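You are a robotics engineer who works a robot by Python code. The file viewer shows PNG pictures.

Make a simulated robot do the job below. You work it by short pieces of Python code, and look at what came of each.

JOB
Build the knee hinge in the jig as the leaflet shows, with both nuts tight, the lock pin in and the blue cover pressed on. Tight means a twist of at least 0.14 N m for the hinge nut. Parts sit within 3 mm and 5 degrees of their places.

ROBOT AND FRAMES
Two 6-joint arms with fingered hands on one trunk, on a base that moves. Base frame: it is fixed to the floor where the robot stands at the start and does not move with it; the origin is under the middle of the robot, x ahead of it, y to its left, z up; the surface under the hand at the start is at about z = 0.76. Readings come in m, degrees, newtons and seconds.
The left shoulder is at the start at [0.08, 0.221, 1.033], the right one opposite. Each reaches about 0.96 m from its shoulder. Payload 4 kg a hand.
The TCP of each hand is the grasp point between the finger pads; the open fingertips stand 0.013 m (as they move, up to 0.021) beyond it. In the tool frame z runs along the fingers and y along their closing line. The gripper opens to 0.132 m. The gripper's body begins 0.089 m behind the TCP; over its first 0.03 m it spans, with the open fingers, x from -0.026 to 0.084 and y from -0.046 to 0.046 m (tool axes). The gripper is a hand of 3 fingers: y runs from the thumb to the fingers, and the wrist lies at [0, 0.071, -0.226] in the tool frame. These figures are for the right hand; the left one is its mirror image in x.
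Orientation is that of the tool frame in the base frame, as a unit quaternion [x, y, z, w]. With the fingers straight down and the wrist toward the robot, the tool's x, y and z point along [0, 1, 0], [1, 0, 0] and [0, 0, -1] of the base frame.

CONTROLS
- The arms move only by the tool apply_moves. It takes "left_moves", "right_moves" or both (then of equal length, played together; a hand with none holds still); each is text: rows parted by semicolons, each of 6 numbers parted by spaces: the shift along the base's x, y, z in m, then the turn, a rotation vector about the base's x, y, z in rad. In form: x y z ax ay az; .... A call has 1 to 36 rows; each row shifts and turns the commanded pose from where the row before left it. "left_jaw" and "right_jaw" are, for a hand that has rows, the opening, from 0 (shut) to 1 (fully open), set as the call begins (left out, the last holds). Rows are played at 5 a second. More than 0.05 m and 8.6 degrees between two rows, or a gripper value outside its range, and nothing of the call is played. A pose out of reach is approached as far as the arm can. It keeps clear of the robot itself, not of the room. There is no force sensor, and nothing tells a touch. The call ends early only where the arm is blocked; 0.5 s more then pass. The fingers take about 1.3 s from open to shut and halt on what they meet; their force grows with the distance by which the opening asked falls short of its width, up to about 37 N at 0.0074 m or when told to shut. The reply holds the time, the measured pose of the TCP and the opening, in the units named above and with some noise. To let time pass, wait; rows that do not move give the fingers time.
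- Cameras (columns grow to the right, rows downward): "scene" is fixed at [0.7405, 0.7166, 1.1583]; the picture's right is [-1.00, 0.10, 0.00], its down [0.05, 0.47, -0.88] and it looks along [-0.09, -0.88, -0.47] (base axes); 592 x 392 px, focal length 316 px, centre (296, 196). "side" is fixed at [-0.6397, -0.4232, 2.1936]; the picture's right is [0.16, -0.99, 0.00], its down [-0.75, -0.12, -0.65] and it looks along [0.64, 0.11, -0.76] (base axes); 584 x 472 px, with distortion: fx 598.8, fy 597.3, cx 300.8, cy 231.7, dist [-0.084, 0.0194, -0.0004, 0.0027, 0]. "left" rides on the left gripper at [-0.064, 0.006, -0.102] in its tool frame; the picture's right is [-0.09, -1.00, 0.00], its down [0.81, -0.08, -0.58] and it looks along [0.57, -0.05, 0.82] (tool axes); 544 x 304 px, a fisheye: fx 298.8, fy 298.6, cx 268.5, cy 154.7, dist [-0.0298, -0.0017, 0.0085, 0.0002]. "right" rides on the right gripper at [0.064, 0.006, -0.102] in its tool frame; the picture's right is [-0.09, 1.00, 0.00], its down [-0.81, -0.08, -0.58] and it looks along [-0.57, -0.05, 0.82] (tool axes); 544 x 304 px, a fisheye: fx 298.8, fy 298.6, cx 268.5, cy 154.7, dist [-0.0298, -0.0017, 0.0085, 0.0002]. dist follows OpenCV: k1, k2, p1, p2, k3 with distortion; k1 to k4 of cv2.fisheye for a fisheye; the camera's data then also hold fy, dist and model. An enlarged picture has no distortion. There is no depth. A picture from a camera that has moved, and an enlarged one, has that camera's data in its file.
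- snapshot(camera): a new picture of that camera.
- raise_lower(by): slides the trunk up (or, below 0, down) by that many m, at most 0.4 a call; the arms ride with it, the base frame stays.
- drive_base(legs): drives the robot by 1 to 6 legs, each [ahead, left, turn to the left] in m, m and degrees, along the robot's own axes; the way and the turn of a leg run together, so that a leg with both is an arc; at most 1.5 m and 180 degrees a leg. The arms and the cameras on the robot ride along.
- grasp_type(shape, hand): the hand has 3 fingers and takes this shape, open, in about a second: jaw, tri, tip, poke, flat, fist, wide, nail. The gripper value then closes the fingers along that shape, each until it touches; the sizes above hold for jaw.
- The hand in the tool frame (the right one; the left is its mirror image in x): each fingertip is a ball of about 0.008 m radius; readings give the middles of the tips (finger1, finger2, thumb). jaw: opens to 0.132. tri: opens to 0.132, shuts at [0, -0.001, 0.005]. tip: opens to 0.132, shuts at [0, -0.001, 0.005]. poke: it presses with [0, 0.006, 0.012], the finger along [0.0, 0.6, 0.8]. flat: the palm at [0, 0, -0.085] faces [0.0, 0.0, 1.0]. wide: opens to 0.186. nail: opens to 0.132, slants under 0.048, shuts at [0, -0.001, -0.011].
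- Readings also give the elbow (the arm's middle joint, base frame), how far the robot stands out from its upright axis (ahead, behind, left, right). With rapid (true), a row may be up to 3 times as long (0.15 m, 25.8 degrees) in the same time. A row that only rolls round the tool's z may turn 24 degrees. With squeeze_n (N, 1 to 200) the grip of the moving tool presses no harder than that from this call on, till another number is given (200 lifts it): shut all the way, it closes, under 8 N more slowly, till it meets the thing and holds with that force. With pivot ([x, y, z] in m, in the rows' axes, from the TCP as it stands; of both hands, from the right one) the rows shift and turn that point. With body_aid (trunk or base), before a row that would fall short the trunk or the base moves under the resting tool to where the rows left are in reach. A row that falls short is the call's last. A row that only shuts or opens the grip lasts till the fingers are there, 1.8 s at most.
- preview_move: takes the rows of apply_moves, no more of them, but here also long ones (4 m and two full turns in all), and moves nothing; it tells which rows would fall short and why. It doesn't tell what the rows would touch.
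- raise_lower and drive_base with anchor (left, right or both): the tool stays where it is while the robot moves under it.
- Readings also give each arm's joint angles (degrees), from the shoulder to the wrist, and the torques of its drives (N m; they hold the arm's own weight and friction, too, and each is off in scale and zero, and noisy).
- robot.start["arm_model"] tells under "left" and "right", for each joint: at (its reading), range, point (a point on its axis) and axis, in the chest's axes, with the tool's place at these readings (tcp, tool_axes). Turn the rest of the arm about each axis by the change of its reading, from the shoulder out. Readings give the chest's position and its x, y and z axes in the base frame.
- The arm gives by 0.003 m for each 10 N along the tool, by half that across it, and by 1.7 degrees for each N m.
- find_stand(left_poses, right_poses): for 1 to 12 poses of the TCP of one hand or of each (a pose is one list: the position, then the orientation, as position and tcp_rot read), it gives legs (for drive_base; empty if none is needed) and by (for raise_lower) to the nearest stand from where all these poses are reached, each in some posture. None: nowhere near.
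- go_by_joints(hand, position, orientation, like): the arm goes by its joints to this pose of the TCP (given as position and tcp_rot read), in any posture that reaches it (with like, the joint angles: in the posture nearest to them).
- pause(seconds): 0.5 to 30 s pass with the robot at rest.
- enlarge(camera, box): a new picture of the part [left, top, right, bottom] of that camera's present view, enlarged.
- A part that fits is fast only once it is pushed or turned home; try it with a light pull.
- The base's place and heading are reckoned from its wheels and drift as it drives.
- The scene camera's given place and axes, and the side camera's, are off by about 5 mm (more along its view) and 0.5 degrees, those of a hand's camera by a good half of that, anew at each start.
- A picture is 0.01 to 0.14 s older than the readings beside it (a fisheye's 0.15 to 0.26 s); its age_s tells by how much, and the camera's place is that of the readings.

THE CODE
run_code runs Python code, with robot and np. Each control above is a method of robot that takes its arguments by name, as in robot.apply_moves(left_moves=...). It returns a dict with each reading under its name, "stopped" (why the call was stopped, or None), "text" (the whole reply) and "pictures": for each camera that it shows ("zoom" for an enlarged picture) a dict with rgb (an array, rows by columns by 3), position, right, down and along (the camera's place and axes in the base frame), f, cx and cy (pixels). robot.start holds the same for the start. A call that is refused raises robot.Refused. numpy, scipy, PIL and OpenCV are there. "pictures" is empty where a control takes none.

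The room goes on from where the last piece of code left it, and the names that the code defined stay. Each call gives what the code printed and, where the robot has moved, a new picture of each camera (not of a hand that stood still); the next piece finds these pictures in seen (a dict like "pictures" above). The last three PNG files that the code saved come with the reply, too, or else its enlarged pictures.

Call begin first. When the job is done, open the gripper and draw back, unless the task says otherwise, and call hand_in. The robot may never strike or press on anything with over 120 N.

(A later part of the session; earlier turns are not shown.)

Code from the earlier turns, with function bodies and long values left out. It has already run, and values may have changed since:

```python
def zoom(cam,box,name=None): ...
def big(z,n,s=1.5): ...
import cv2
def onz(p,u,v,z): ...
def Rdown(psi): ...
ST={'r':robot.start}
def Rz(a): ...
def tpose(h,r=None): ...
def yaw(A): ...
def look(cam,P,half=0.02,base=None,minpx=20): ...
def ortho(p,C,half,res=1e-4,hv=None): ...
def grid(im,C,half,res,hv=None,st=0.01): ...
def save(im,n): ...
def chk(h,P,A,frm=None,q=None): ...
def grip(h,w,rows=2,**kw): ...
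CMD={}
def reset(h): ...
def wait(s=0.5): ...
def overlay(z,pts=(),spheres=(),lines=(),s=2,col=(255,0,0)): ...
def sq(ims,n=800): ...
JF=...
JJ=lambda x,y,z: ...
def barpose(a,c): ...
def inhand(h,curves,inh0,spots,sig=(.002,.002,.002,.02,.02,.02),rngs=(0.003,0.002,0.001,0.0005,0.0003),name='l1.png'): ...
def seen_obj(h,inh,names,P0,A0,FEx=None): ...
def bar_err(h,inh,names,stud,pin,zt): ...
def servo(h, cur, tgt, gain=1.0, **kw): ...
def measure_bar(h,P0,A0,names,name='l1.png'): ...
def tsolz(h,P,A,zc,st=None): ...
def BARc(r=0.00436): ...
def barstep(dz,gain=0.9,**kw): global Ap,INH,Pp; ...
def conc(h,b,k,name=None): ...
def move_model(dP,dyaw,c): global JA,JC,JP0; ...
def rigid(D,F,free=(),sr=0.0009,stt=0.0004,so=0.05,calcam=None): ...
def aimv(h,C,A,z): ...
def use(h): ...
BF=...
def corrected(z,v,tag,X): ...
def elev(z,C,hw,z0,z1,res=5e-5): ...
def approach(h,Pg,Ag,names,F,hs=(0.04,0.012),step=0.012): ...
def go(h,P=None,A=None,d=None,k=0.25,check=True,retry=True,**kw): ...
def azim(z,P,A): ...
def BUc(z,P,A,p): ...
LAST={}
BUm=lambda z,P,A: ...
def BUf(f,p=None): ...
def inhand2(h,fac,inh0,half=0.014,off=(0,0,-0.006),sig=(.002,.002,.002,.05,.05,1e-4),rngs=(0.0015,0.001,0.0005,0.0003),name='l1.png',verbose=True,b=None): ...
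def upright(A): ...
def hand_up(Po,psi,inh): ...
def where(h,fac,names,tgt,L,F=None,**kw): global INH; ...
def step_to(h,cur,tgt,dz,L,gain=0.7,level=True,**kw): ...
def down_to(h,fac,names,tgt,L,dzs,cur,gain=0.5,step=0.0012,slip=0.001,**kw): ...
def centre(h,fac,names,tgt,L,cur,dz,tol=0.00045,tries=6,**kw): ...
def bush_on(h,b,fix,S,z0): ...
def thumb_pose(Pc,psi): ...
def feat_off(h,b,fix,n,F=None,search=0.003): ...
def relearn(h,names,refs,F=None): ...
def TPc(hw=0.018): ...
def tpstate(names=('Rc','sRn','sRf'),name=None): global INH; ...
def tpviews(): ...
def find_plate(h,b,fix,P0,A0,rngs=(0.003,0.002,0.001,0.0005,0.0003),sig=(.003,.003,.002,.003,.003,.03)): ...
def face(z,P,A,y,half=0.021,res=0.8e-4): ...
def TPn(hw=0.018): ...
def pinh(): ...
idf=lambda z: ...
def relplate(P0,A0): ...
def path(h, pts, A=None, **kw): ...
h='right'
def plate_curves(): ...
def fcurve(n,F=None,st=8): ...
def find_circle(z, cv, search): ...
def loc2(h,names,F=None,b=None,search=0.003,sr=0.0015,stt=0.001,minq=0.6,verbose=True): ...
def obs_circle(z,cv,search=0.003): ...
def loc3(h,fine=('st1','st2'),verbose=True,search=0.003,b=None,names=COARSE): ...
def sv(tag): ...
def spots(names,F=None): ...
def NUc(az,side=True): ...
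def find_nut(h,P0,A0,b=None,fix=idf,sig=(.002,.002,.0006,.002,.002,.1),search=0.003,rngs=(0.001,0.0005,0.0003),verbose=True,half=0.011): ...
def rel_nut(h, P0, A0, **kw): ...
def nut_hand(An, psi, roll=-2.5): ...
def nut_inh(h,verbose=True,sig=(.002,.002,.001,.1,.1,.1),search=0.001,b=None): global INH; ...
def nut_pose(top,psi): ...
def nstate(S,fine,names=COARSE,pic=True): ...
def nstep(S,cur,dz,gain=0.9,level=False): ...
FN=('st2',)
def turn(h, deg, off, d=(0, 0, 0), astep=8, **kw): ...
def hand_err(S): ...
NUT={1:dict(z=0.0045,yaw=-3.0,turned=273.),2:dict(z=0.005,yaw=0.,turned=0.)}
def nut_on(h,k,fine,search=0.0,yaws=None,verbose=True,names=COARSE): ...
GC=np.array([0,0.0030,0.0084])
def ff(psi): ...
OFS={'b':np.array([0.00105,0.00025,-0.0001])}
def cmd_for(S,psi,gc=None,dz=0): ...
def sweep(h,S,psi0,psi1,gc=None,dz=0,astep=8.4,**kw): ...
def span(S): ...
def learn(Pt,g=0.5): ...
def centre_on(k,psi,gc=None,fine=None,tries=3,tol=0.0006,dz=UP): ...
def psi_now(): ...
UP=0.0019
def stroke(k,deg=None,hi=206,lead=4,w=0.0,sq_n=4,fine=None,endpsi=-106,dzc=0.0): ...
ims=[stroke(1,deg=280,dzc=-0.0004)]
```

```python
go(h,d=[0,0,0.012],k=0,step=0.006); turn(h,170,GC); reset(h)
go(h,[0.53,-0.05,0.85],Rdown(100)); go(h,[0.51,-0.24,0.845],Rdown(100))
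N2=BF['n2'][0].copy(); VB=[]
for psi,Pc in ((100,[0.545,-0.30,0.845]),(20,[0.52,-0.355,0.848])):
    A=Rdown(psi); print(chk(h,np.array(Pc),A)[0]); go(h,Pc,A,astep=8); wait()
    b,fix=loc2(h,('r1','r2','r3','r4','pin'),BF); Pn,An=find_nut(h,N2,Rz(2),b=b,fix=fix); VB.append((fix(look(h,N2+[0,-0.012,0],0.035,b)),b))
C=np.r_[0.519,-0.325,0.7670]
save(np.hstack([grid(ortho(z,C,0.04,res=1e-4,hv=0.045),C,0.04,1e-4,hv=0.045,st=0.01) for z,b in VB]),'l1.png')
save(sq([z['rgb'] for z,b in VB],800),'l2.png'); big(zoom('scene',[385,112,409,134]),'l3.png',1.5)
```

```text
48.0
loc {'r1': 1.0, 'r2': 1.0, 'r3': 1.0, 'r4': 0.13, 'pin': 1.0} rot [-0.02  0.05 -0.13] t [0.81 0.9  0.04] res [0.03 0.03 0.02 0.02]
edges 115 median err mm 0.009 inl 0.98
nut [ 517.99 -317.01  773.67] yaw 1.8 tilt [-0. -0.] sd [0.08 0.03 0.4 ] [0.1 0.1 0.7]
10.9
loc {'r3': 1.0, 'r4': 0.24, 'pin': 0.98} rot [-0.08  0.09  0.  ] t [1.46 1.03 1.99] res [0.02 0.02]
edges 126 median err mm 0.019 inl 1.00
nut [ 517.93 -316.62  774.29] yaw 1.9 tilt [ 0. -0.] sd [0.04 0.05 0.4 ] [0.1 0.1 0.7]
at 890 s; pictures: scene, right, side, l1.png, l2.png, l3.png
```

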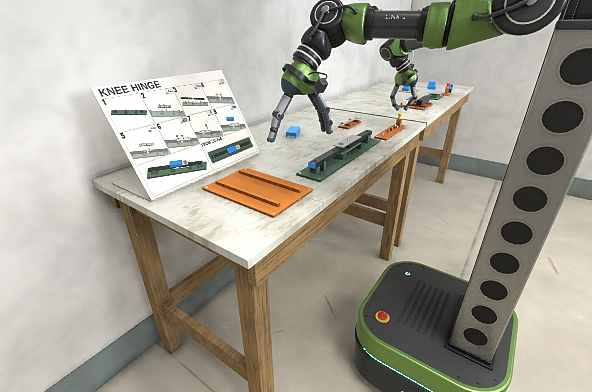

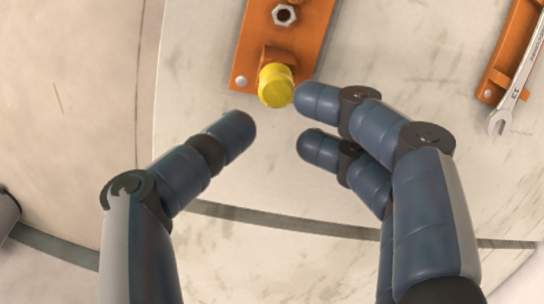

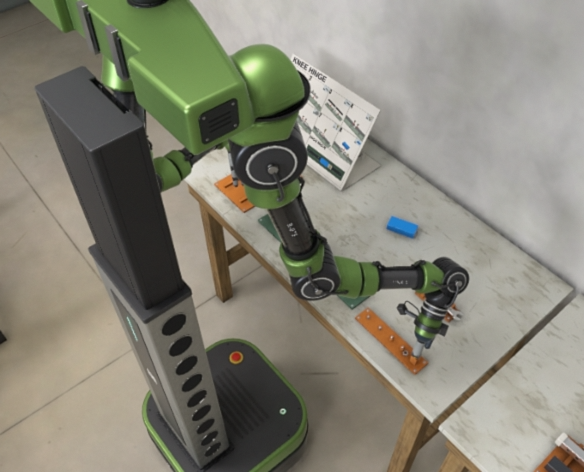

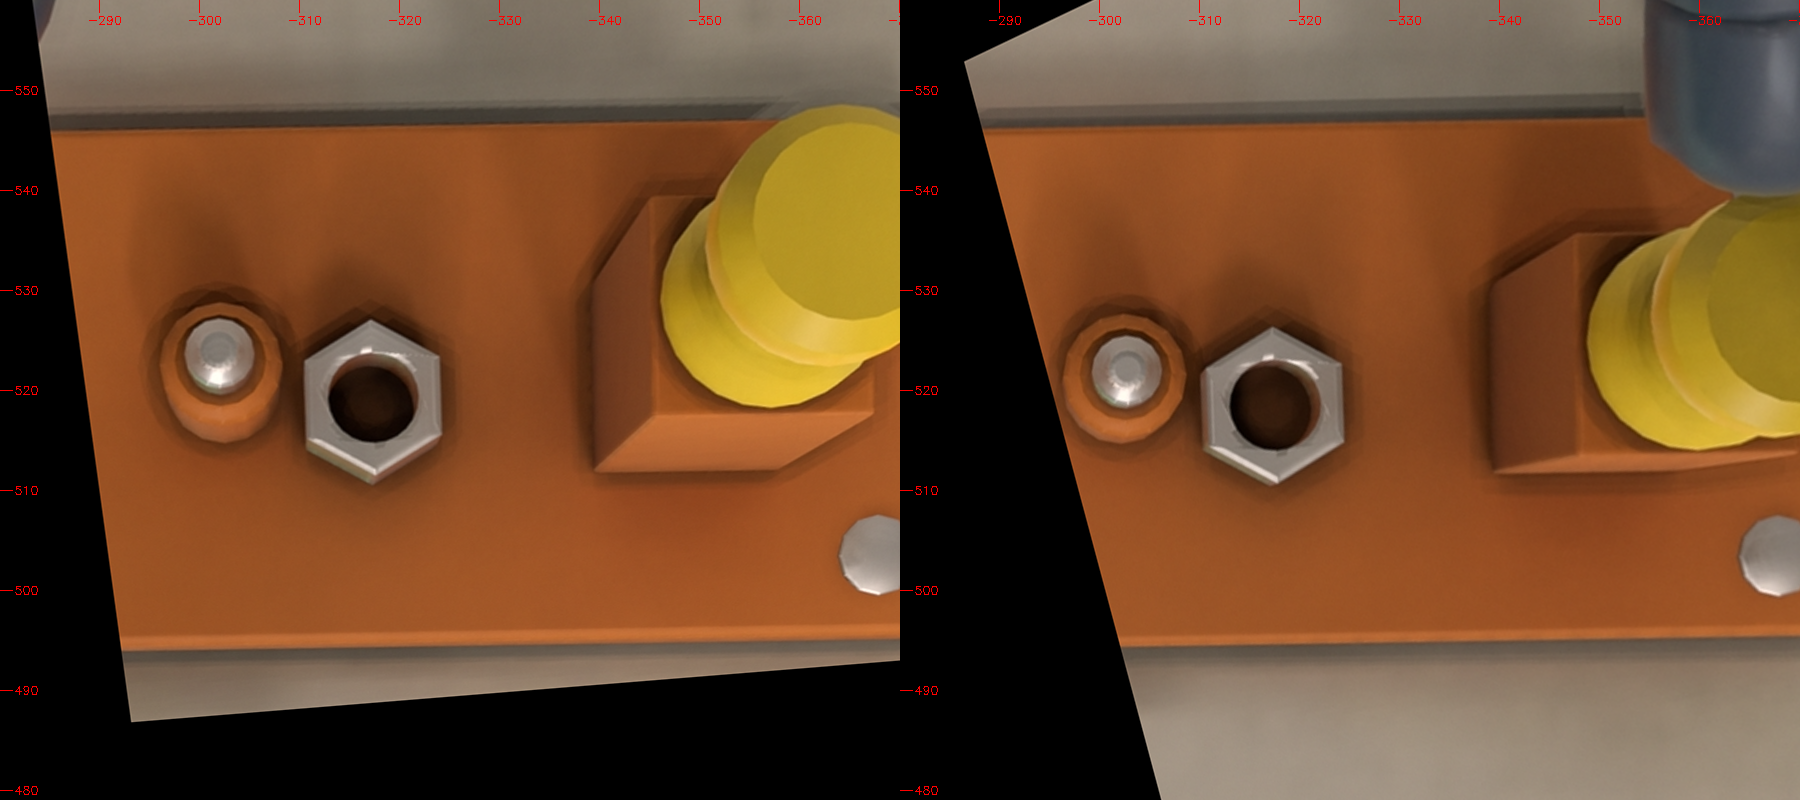

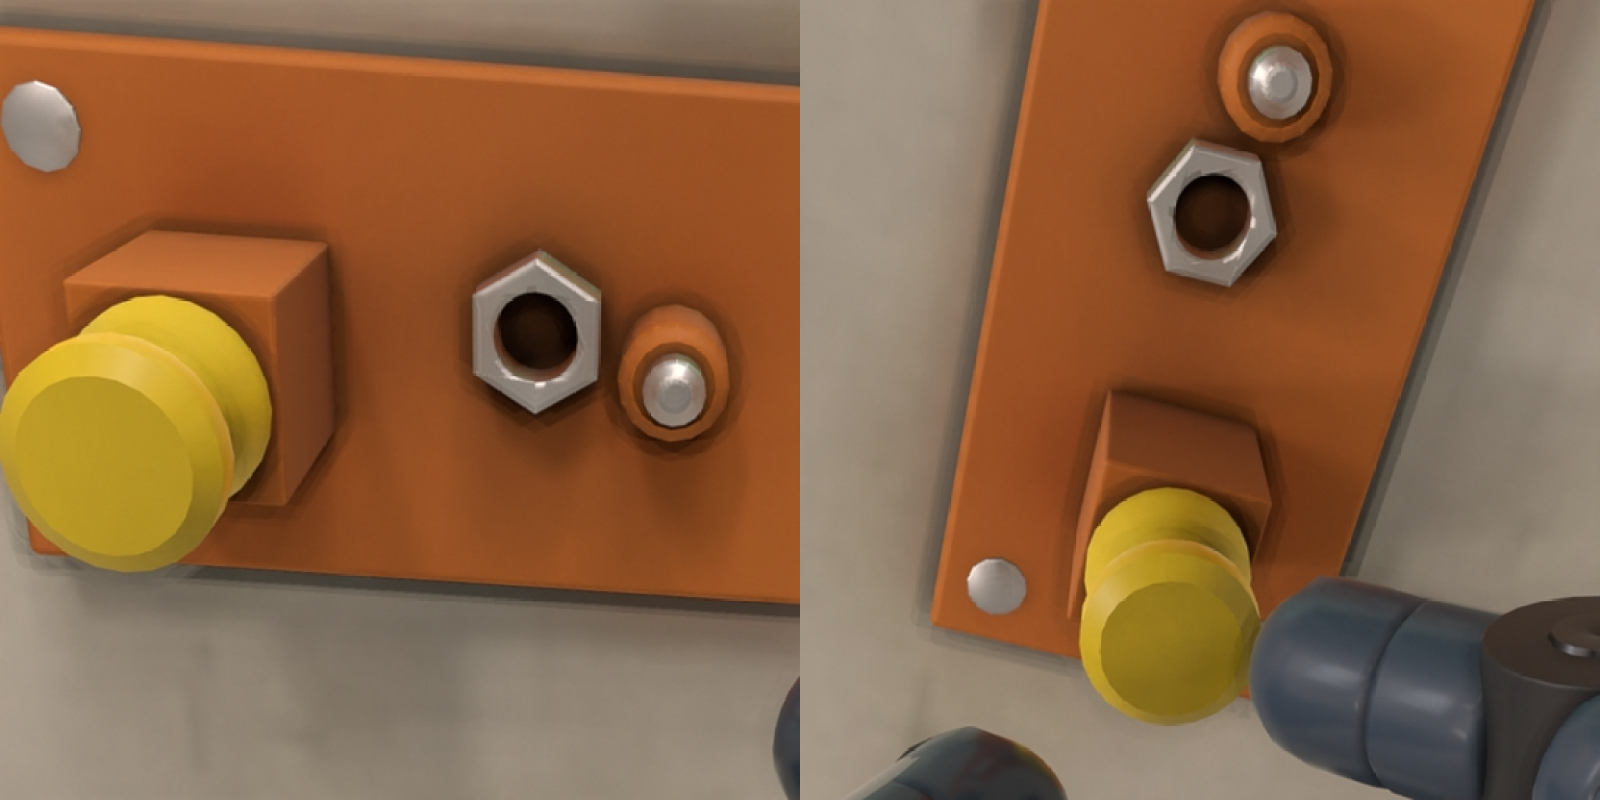

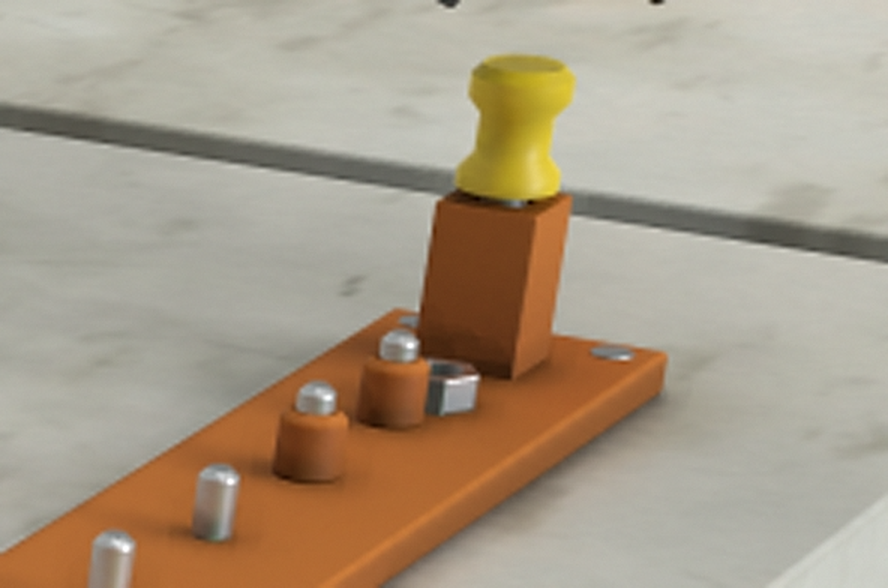

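```python
b=VB[1][1]; print('wrench rack corner',onz(b,478,97,0.765) if False else '')
go(h,[0.55,-0.27,0.86],Rdown(60),astep=8); grip(h,0.132,squeeze_n=200); wait(); print(ST['r']['right_fingertips'])
th=np.array(ST['r']['right_fingertips'][2]); th[0]=0
Pn=np.array([0.5172,-0.3176,0.7735]); An=Rz(2); A=Rdown(60)
go(h,Pn+[0,0,0.0081+0.05]-A@th,A); go(h,Pn+[0,0,0.0081+0.014]-A@th,A,step=0.012); wait()
Pn,An,Pt,At=rel_nut(h,Pn,An); print('thumb-nut',((Pt+At@th-Pn)*1e3).round(2))
b=LAST['b']; save(cv2.resize(b['rgb'],None,fx=2.2,fy=2.2,interpolation=cv2.INTER_CUBIC),'l1.png'); 
z=look(h,Pn+[0,0,0.01],0.02,b); save(overlay(z,spheres=[(Pt+At@th,0.0092)]),'l2.png'); big(zoom('scene',[385,112,409,134]),'l3.png',1.5)
```

```text
wrench rack corner 
[[0.0121, 0.0735, 0.0054], [-0.011, 0.0742, 0.0049], [-0.0005, -0.0765, 0.0043]]
edges 117 median err mm 0.022 inl 0.82
nut [ 516.38 -318.07  773.66] yaw 2.0 tilt [-0.  0.] sd [0.04 0.29 0.38] [0.1 0.1 1. ]
thumb-nut [-0.77  0.8  22.82]
at 896 s; pictures: scene, right, side, l1.png, l2.png, l3.png
```

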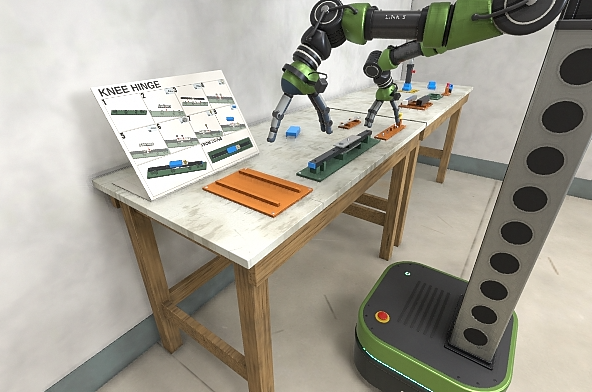

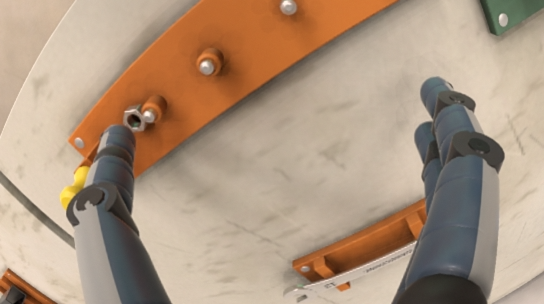

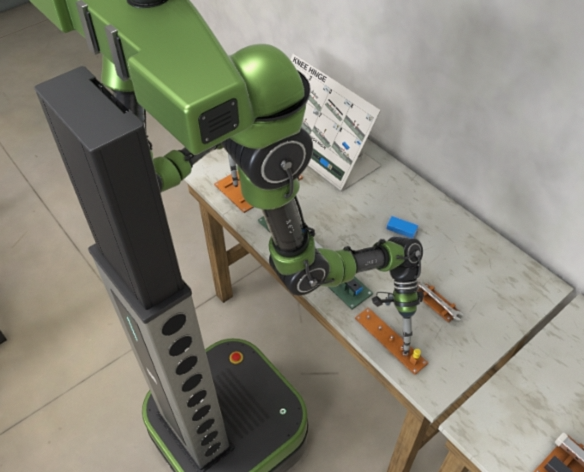

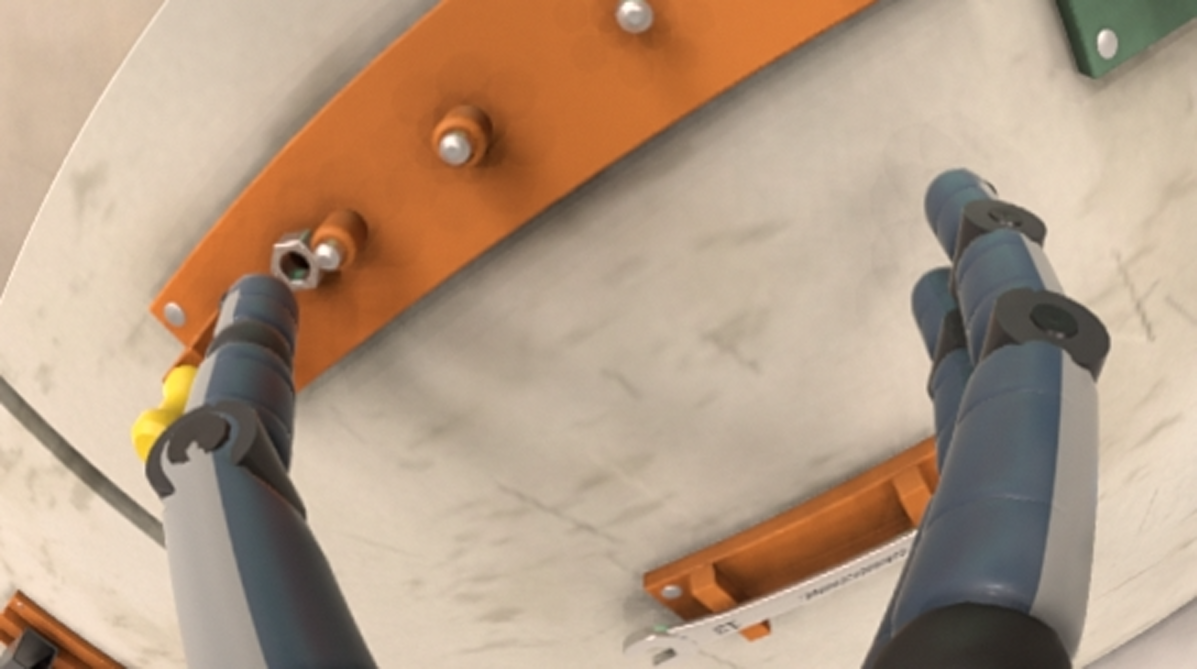

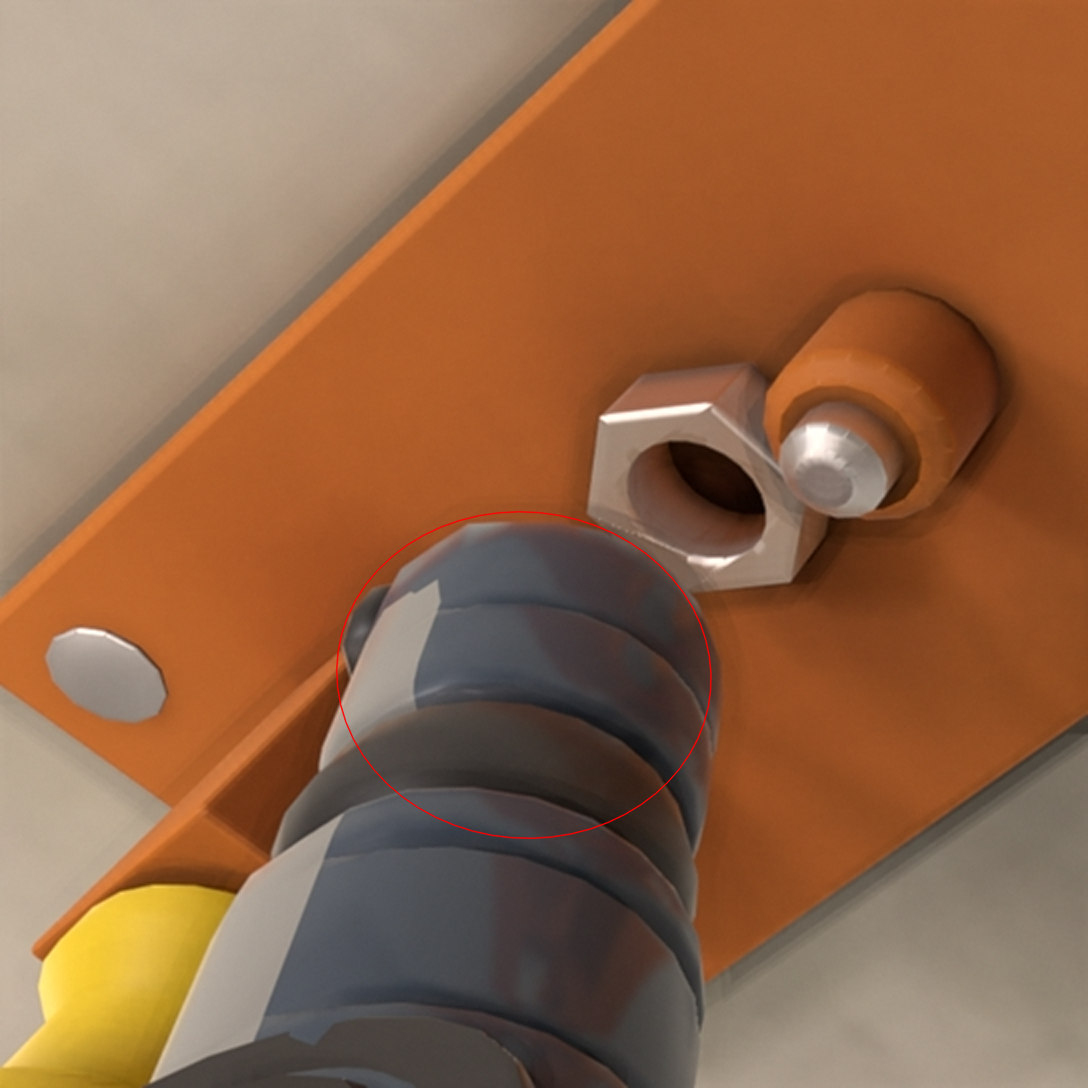

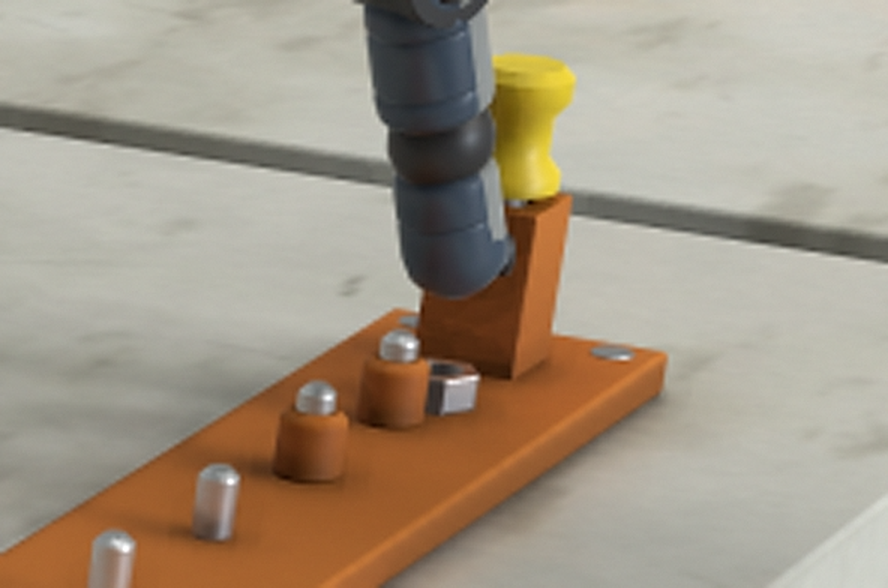

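```python
th=np.array([0,-0.0755,0.004])
go(h,d=Pn+[0,-0.0003,0.0125]-(Pt+At@th),k=0,step=0.005); wait()
Pn,An,Pt,At=rel_nut(h,Pn,An,search=0.0015); print('thumb-nut',((Pt+At@th-Pn)*1e3).round(2)); i0=LAST['img']
e=Pn+[0,-0.0003,0.0063]-(Pt+At@th); print(e)
if np.abs(e[:2]).max()>0.002: e[:2]=0
go(h,d=e,k=0,step=0.002); wait(); print(tpose(h)[0]-CMD[h][0])
i1=zoom('scene',[386,117,406,133])['rgb']
go(h,d=[0.008,0,0],k=0,step=0.002); wait(); print(tpose(h)[0]-CMD[h][0])
i2=zoom('scene',[386,117,406,133])['rgb']
z=look(h,Pn+[0.008,0,0.004],0.016); save(sq([i0,z['rgb']],700),'l1.png'); save(np.hstack([i1,i2]),'l2.png')
```

```text
edges 83 median err mm 0.028 inl 0.82
nut [ 516.73 -317.16  773.46] yaw 2.0 tilt [-0.  0.] sd [0.05 0.32 0.42] [0.1 0.1 1.3]
thumb-nut [ 0.63 -1.71 12.07]
[-0.0006  0.0014 -0.0058]
[-0.0004  0.0005  0.0007]
[0.0014 0.0011 0.002 ]
at 901 s; pictures: scene, right, side, l1.png, l2.png
```

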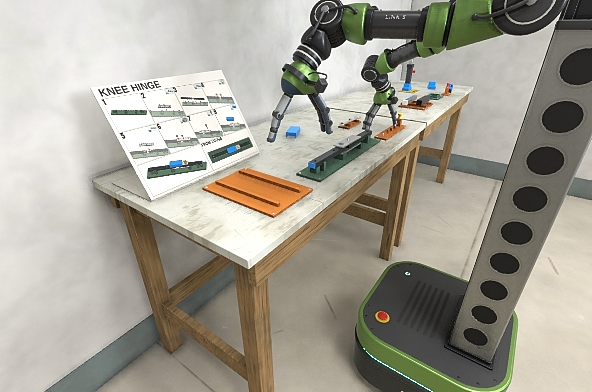

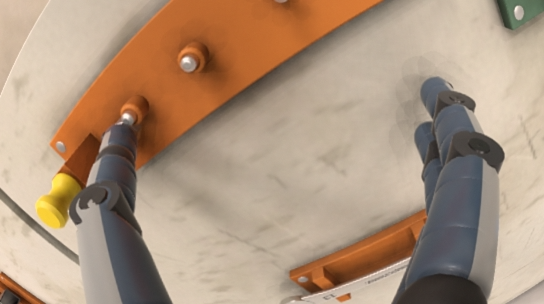

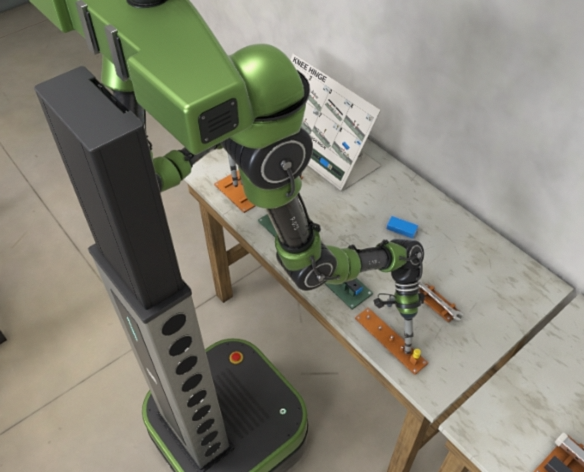

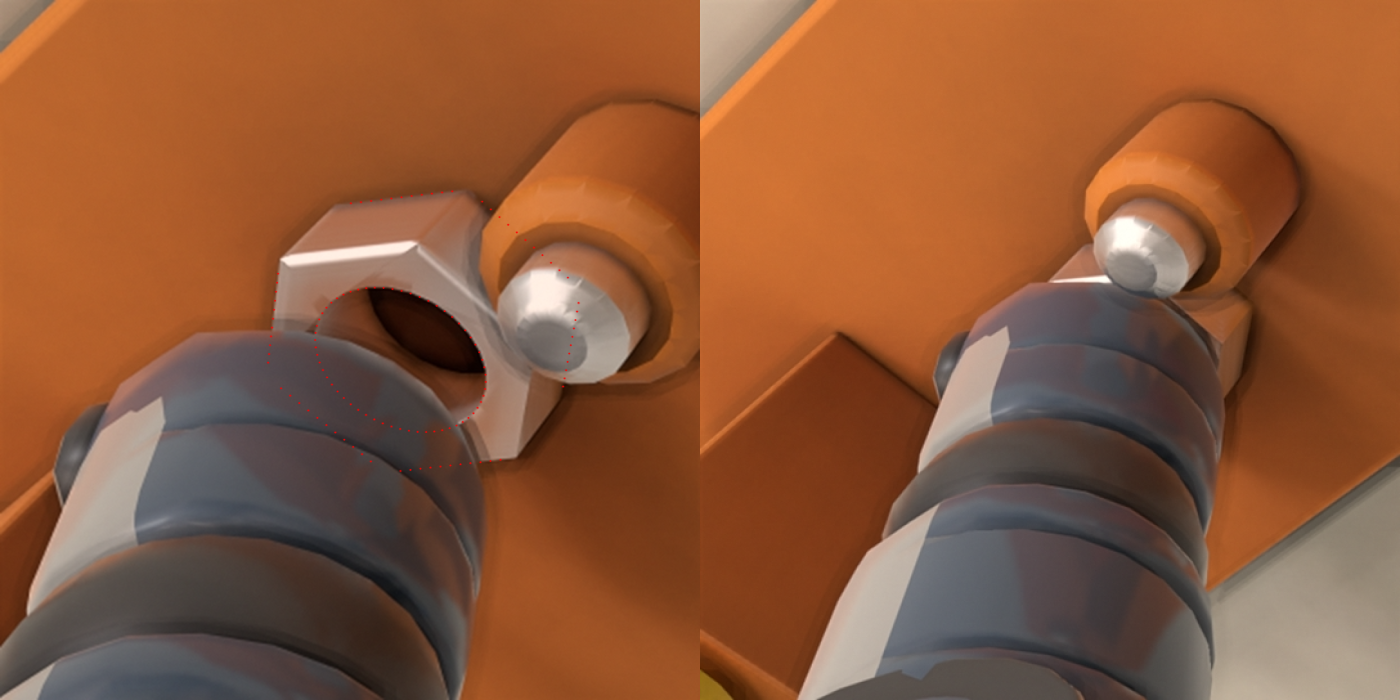

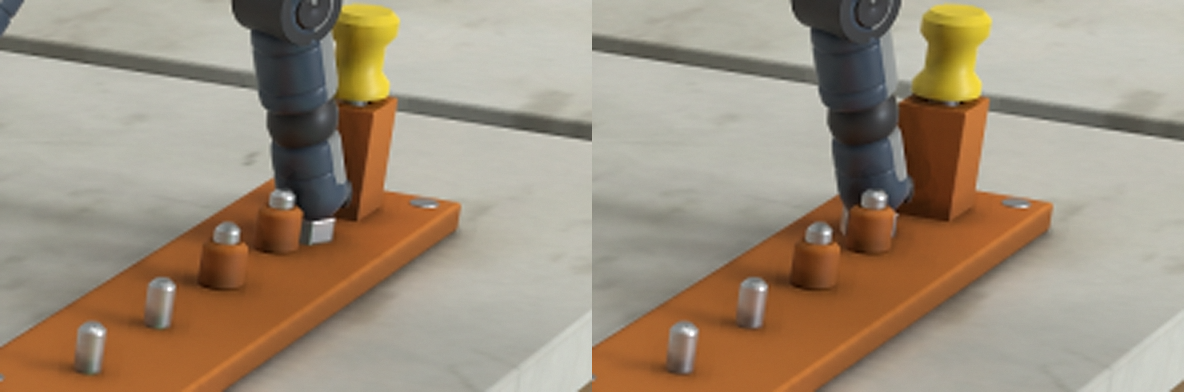

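```python
go(h,d=[0.0115,0.0015,0],k=0,step=0.002); wait()
i2=zoom('scene',[384,117,404,133])['rgb']
go(h,d=[0,0,0.016],k=0,step=0.004); wait(); reset(h)
b,fix=loc2(h,('r1','r2','r3','r4'),BF)
Pn,An=find_nut(h,Pn+[0.0195,0.0015,0],An,b=b,fix=fix,sig=(.002,.002,.0006,.002,.002,.2))
save(LAST['img'],'l1.png'); save(np.hstack([i2,zoom('scene',[384,117,404,133])['rgb']]),'l2.png')
```

```text
loc {'r3': 1.0, 'r4': 0.62} rot [0.01 0.   0.03] t [0.83 1.49 0.76] res [0.01 0.01]
edges 124 median err mm 0.025 inl 0.77
nut [ 538.89 -315.29  773.29] yaw 1.5 tilt [-0.  0.] sd [0.05 0.27 0.36] [0.1 0.1 1. ]
at 905 s; pictures: scene, right, side, l1.png, l2.png
```

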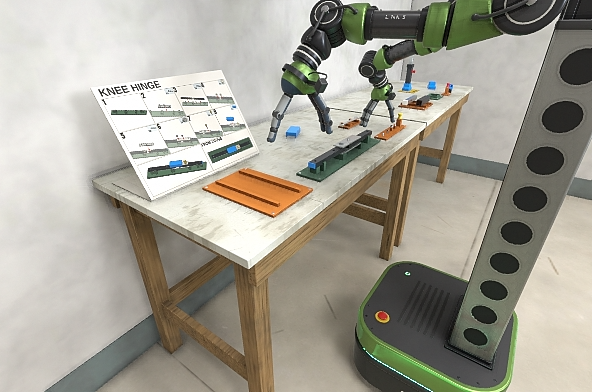

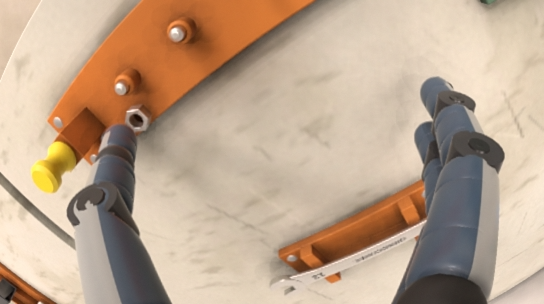

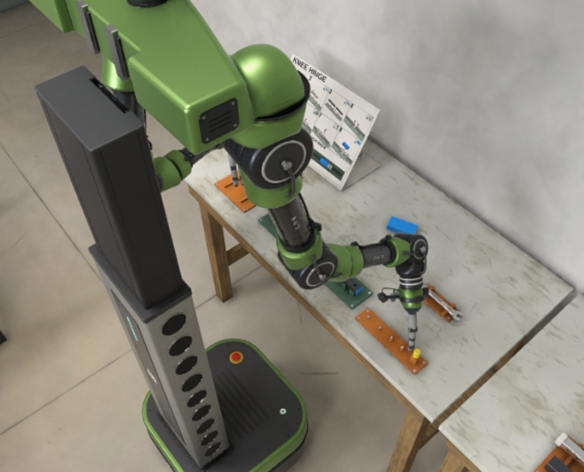

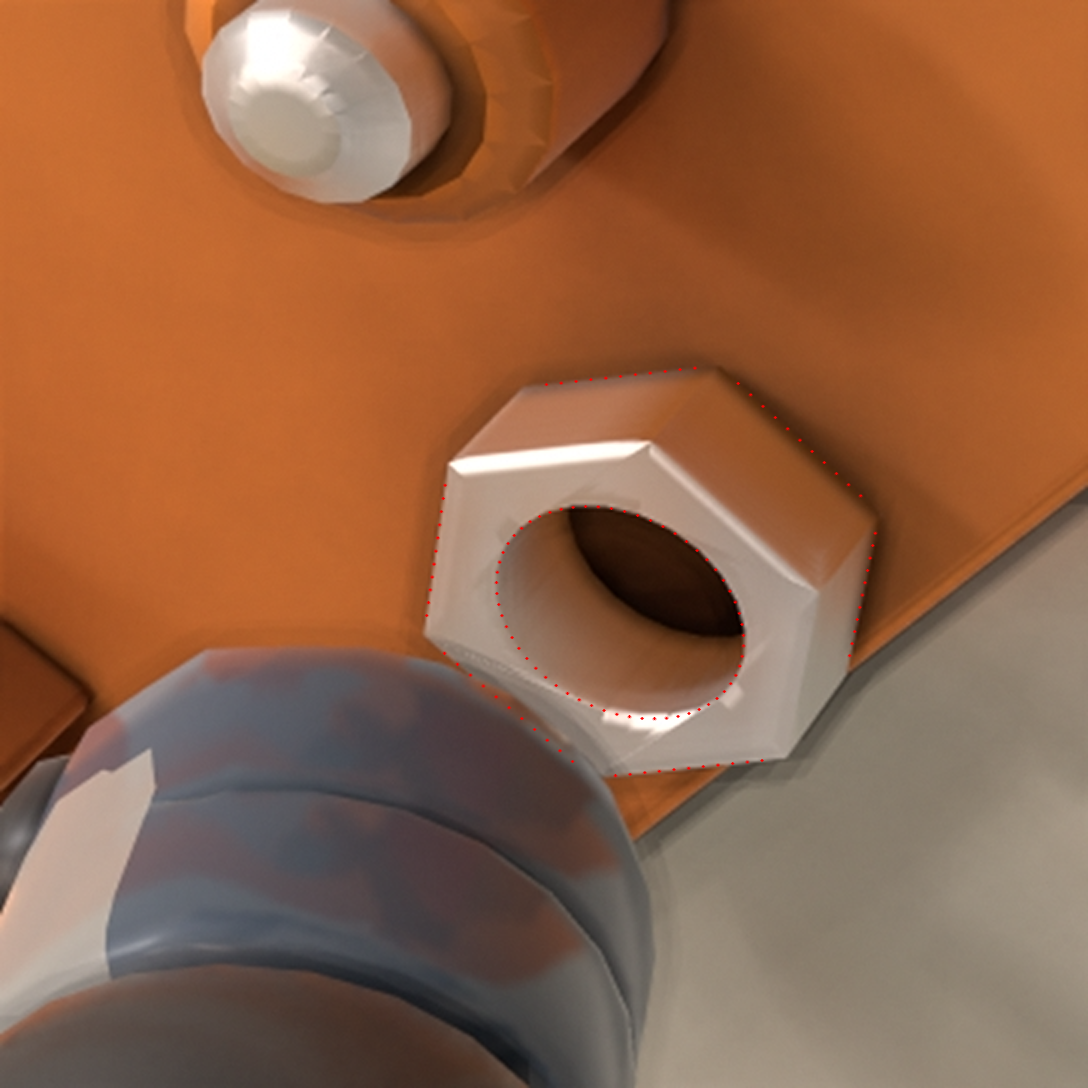

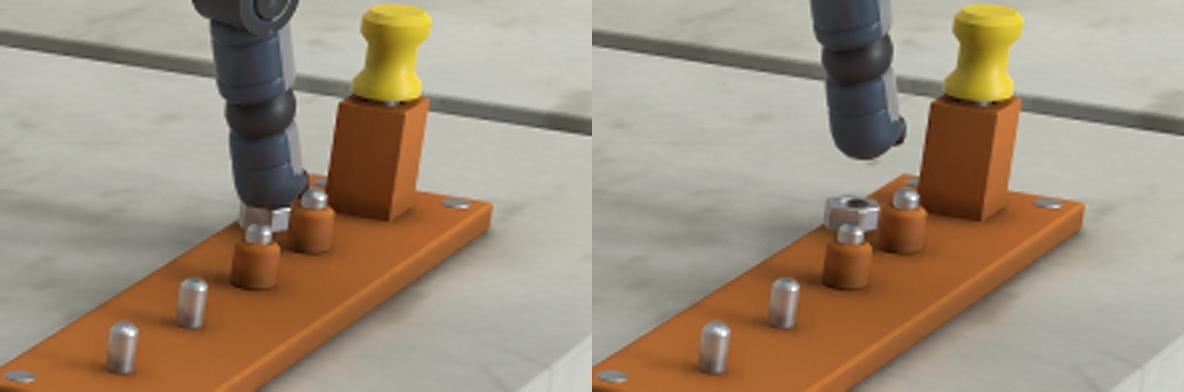

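```python
Pn,An,Pt,At=rel_nut(h,Pn,An,search=0.003)
go(h,d=Pn+[0,0,0.0125]-(Pt+At@th),k=0,step=0.005); wait()
Pn,An,Pt,At=rel_nut(h,Pn,An,search=0.0015); print('thumb-nut',((Pt+At@th-Pn)*1e3).round(2))
e=Pn+[0,0,0.0065]-(Pt+At@th)
if np.abs(e[:2]).max()>0.002: e[:2]=0
go(h,d=e,k=0,step=0.002); wait()
go(h,d=[-0.0005,0.0055,0],k=0,step=0.002); wait()
go(h,d=[0,0,0.016],k=0,step=0.004); wait(); reset(h)
Pn,An,Pt,At=rel_nut(h,Pn+[-0.0005,0.005,0],An,sig=(.002,.002,.0006,.002,.002,.2))
go(h,d=[0,0,0.045],step=0.015); grip(h,0.015); wait(); print(ST['r']['right_fingertips'])
NOFF=np.array([0,0.0030,0.0095]); Ag=nut_hand(Rz(yaw(An)-90),30,roll=-2.0); print(yaw(Ag),chk(h,Pn-Ag@NOFF,Ag)[0])
go(h,Pn-Ag@NOFF+[0,0,0.06],Ag,astep=8); go(h,Pn-Ag@NOFF+[0,0,0.025],Ag,step=0.012); wait()
Pn,An,Pt,At=rel_nut(h,Pn,An); print('nut in tool',(At.T@(Pn-Pt)*1e3).round(2))
b=LAST['b']; save(cv2.resize(b['rgb'],None,fx=2.2,fy=2.2,interpolation=cv2.INTER_CUBIC),'l1.png'); big(zoom('scene',[382,108,409,134]),'l3.png',1.5)
```

```text
edges 125 median err mm 0.022 inl 0.76
nut [ 537.98 -316.61  772.8 ] yaw 1.3 tilt [-0.  0.] sd [0.05 0.28 0.37] [0.1 0.1 1. ]
edges 91 median err mm 0.045 inl 0.64
nut [ 538.38 -317.57  773.08] yaw 2.2 tilt [-0.  0.] sd [0.07 0.35 0.46] [0.1 0.1 1.3]
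thumb-nut [-0.51  0.85 14.1 ]
edges 126 median err mm 0.012 inl 0.72
nut [ 538.61 -310.26  772.71] yaw 1.1 tilt [-0.  0.] sd [0.06 0.28 0.36] [0.1 0.1 0.9]
[[0.0117, 0.0152, 0.0057], [-0.0114, 0.0147, 0.0049], [0.0, -0.0163, 0.0045]]
31.112889470984975 21.1
edges 103 median err mm 0.012 inl 0.95
nut [ 539.8  -309.48  772.55] yaw 1.2 tilt [-0.   0.1] sd [0.1  0.14 0.4 ] [0.1 0.1 0.9]
nut in tool [ 0.46  4.95 35.76]
at 918 s; pictures: scene, right, side, l1.png, l3.png
```

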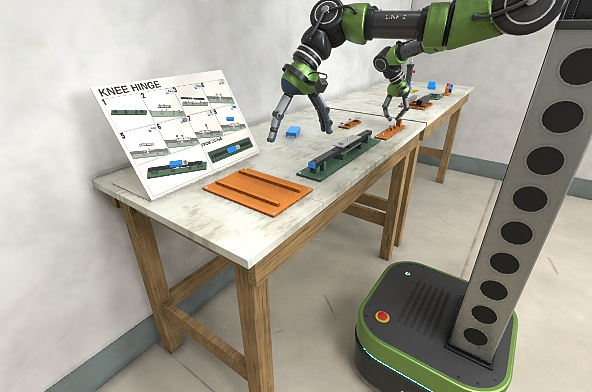

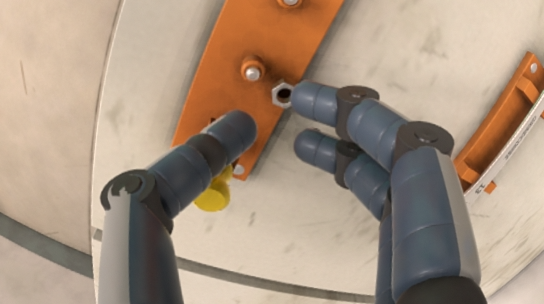

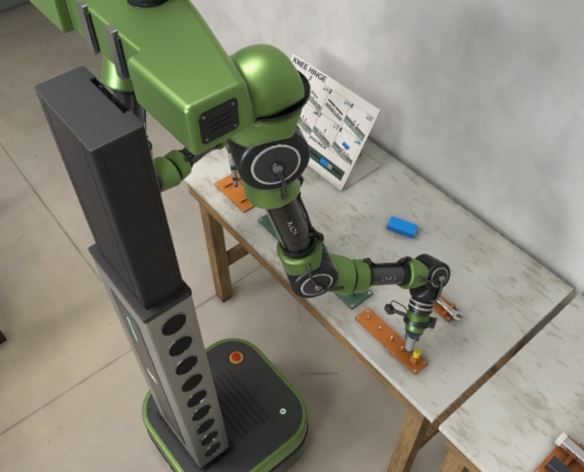

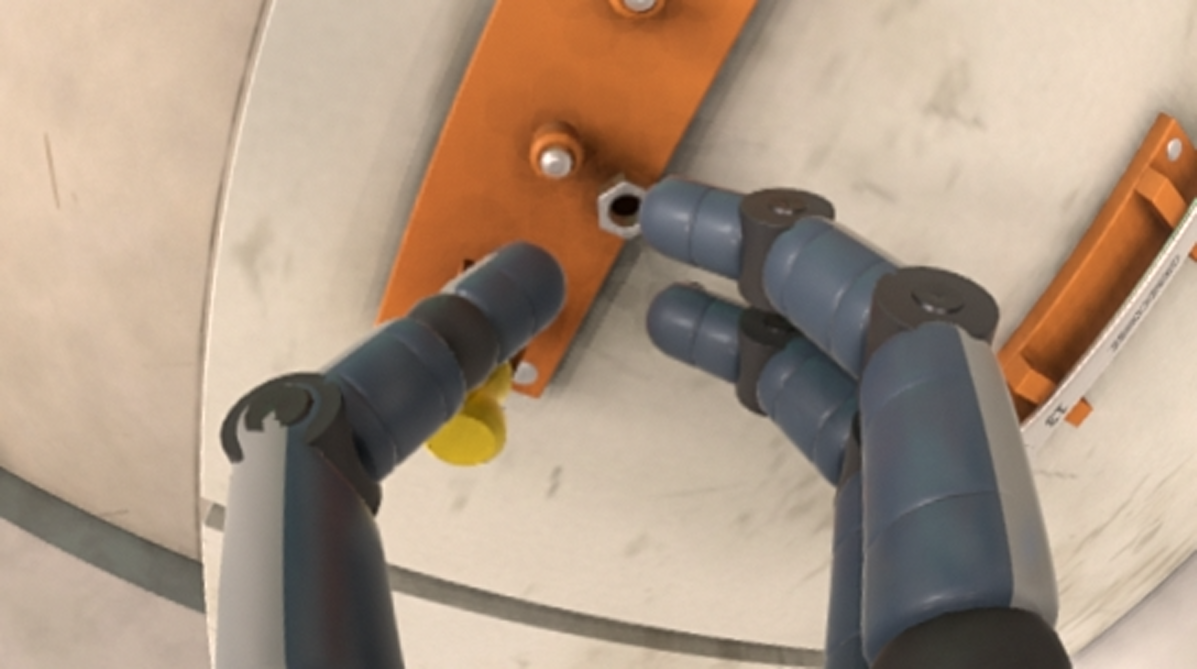

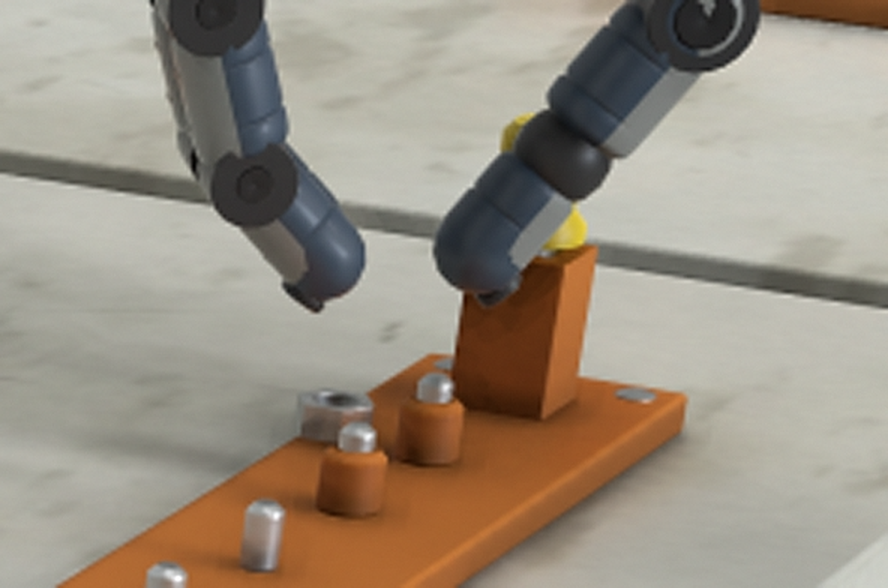

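```python
NOFF=np.array([0,0.0032,0.0098])
for dz in (0.012,0.004):
    go(h,d=Pn-Ag@NOFF+[0,0,dz]-Pt,k=0,step=0.005); wait()
    Pn,An,Pt,At=rel_nut(h,Pn,An,search=0.002,verbose=False); print('nut in tool',(At.T@(Pn-Pt)*1e3).round(2))
for i in range(2):
    e=Pn-Ag@NOFF-Pt
    if i and np.abs(e[:2]).max()<0.0006 and e[2]>-0.0006: break
    go(h,d=e,k=0,step=0.002); wait()
    Pn,An,Pt,At=rel_nut(h,Pn,An,search=0.002,verbose=False); print('nut in tool',(At.T@(Pn-Pt)*1e3).round(2))
i0=LAST['img']; s0=zoom('scene',[382,108,409,134])['rgb']
grip(h,0.0,rows=2,squeeze_n=3); wait(); print(ST['r']['right_fingertips'],ST['r']['right_width'])
INH=(At.T@(Pn-Pt),At.T@An); Pn,An,Pt,At=nut_inh(h,search=0.0015); i1=LAST['img']
go(h,d=[0,0,0.003],k=0,step=0.0015); wait(); print(ST['r']['right_fingertips']); Pn,An,Pt,At=nut_inh(h,search=0.002)
save(sq([i0,i1,LAST['img']],600),'l1.png'); save(np.hstack([s0,zoom('scene',[382,108,409,134])['rgb']]),'l2.png')
```

```text
nut in tool [-0.07  3.02 22.27]
nut in tool [ 1.5   2.18 13.41]
nut in tool [-0.39  3.49  9.93]
[[0.0118, 0.0068, 0.0045], [-0.0123, 0.0075, 0.0052], [0.0004, -0.0089, 0.0039]] 0.0011
in hand [-0.53  2.67  9.87] tilt x,y [2.8 4.5] twist 1.5 sd [0.19 0.3  0.57] [2.1 1.7 1.8] w 0.0011
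[[0.0121, 0.0057, 0.0053], [-0.0115, 0.0063, 0.0052], [-0.0001, -0.0061, 0.0022]]
in hand [ 0.33  6.08 10.08] tilt x,y [4.2 7.2] twist 4.1 sd [0.26 0.35 0.75] [1.7 2.7 2.5] w 0.0001
at 926 s; pictures: scene, right, side, l1.png, l2.png
```

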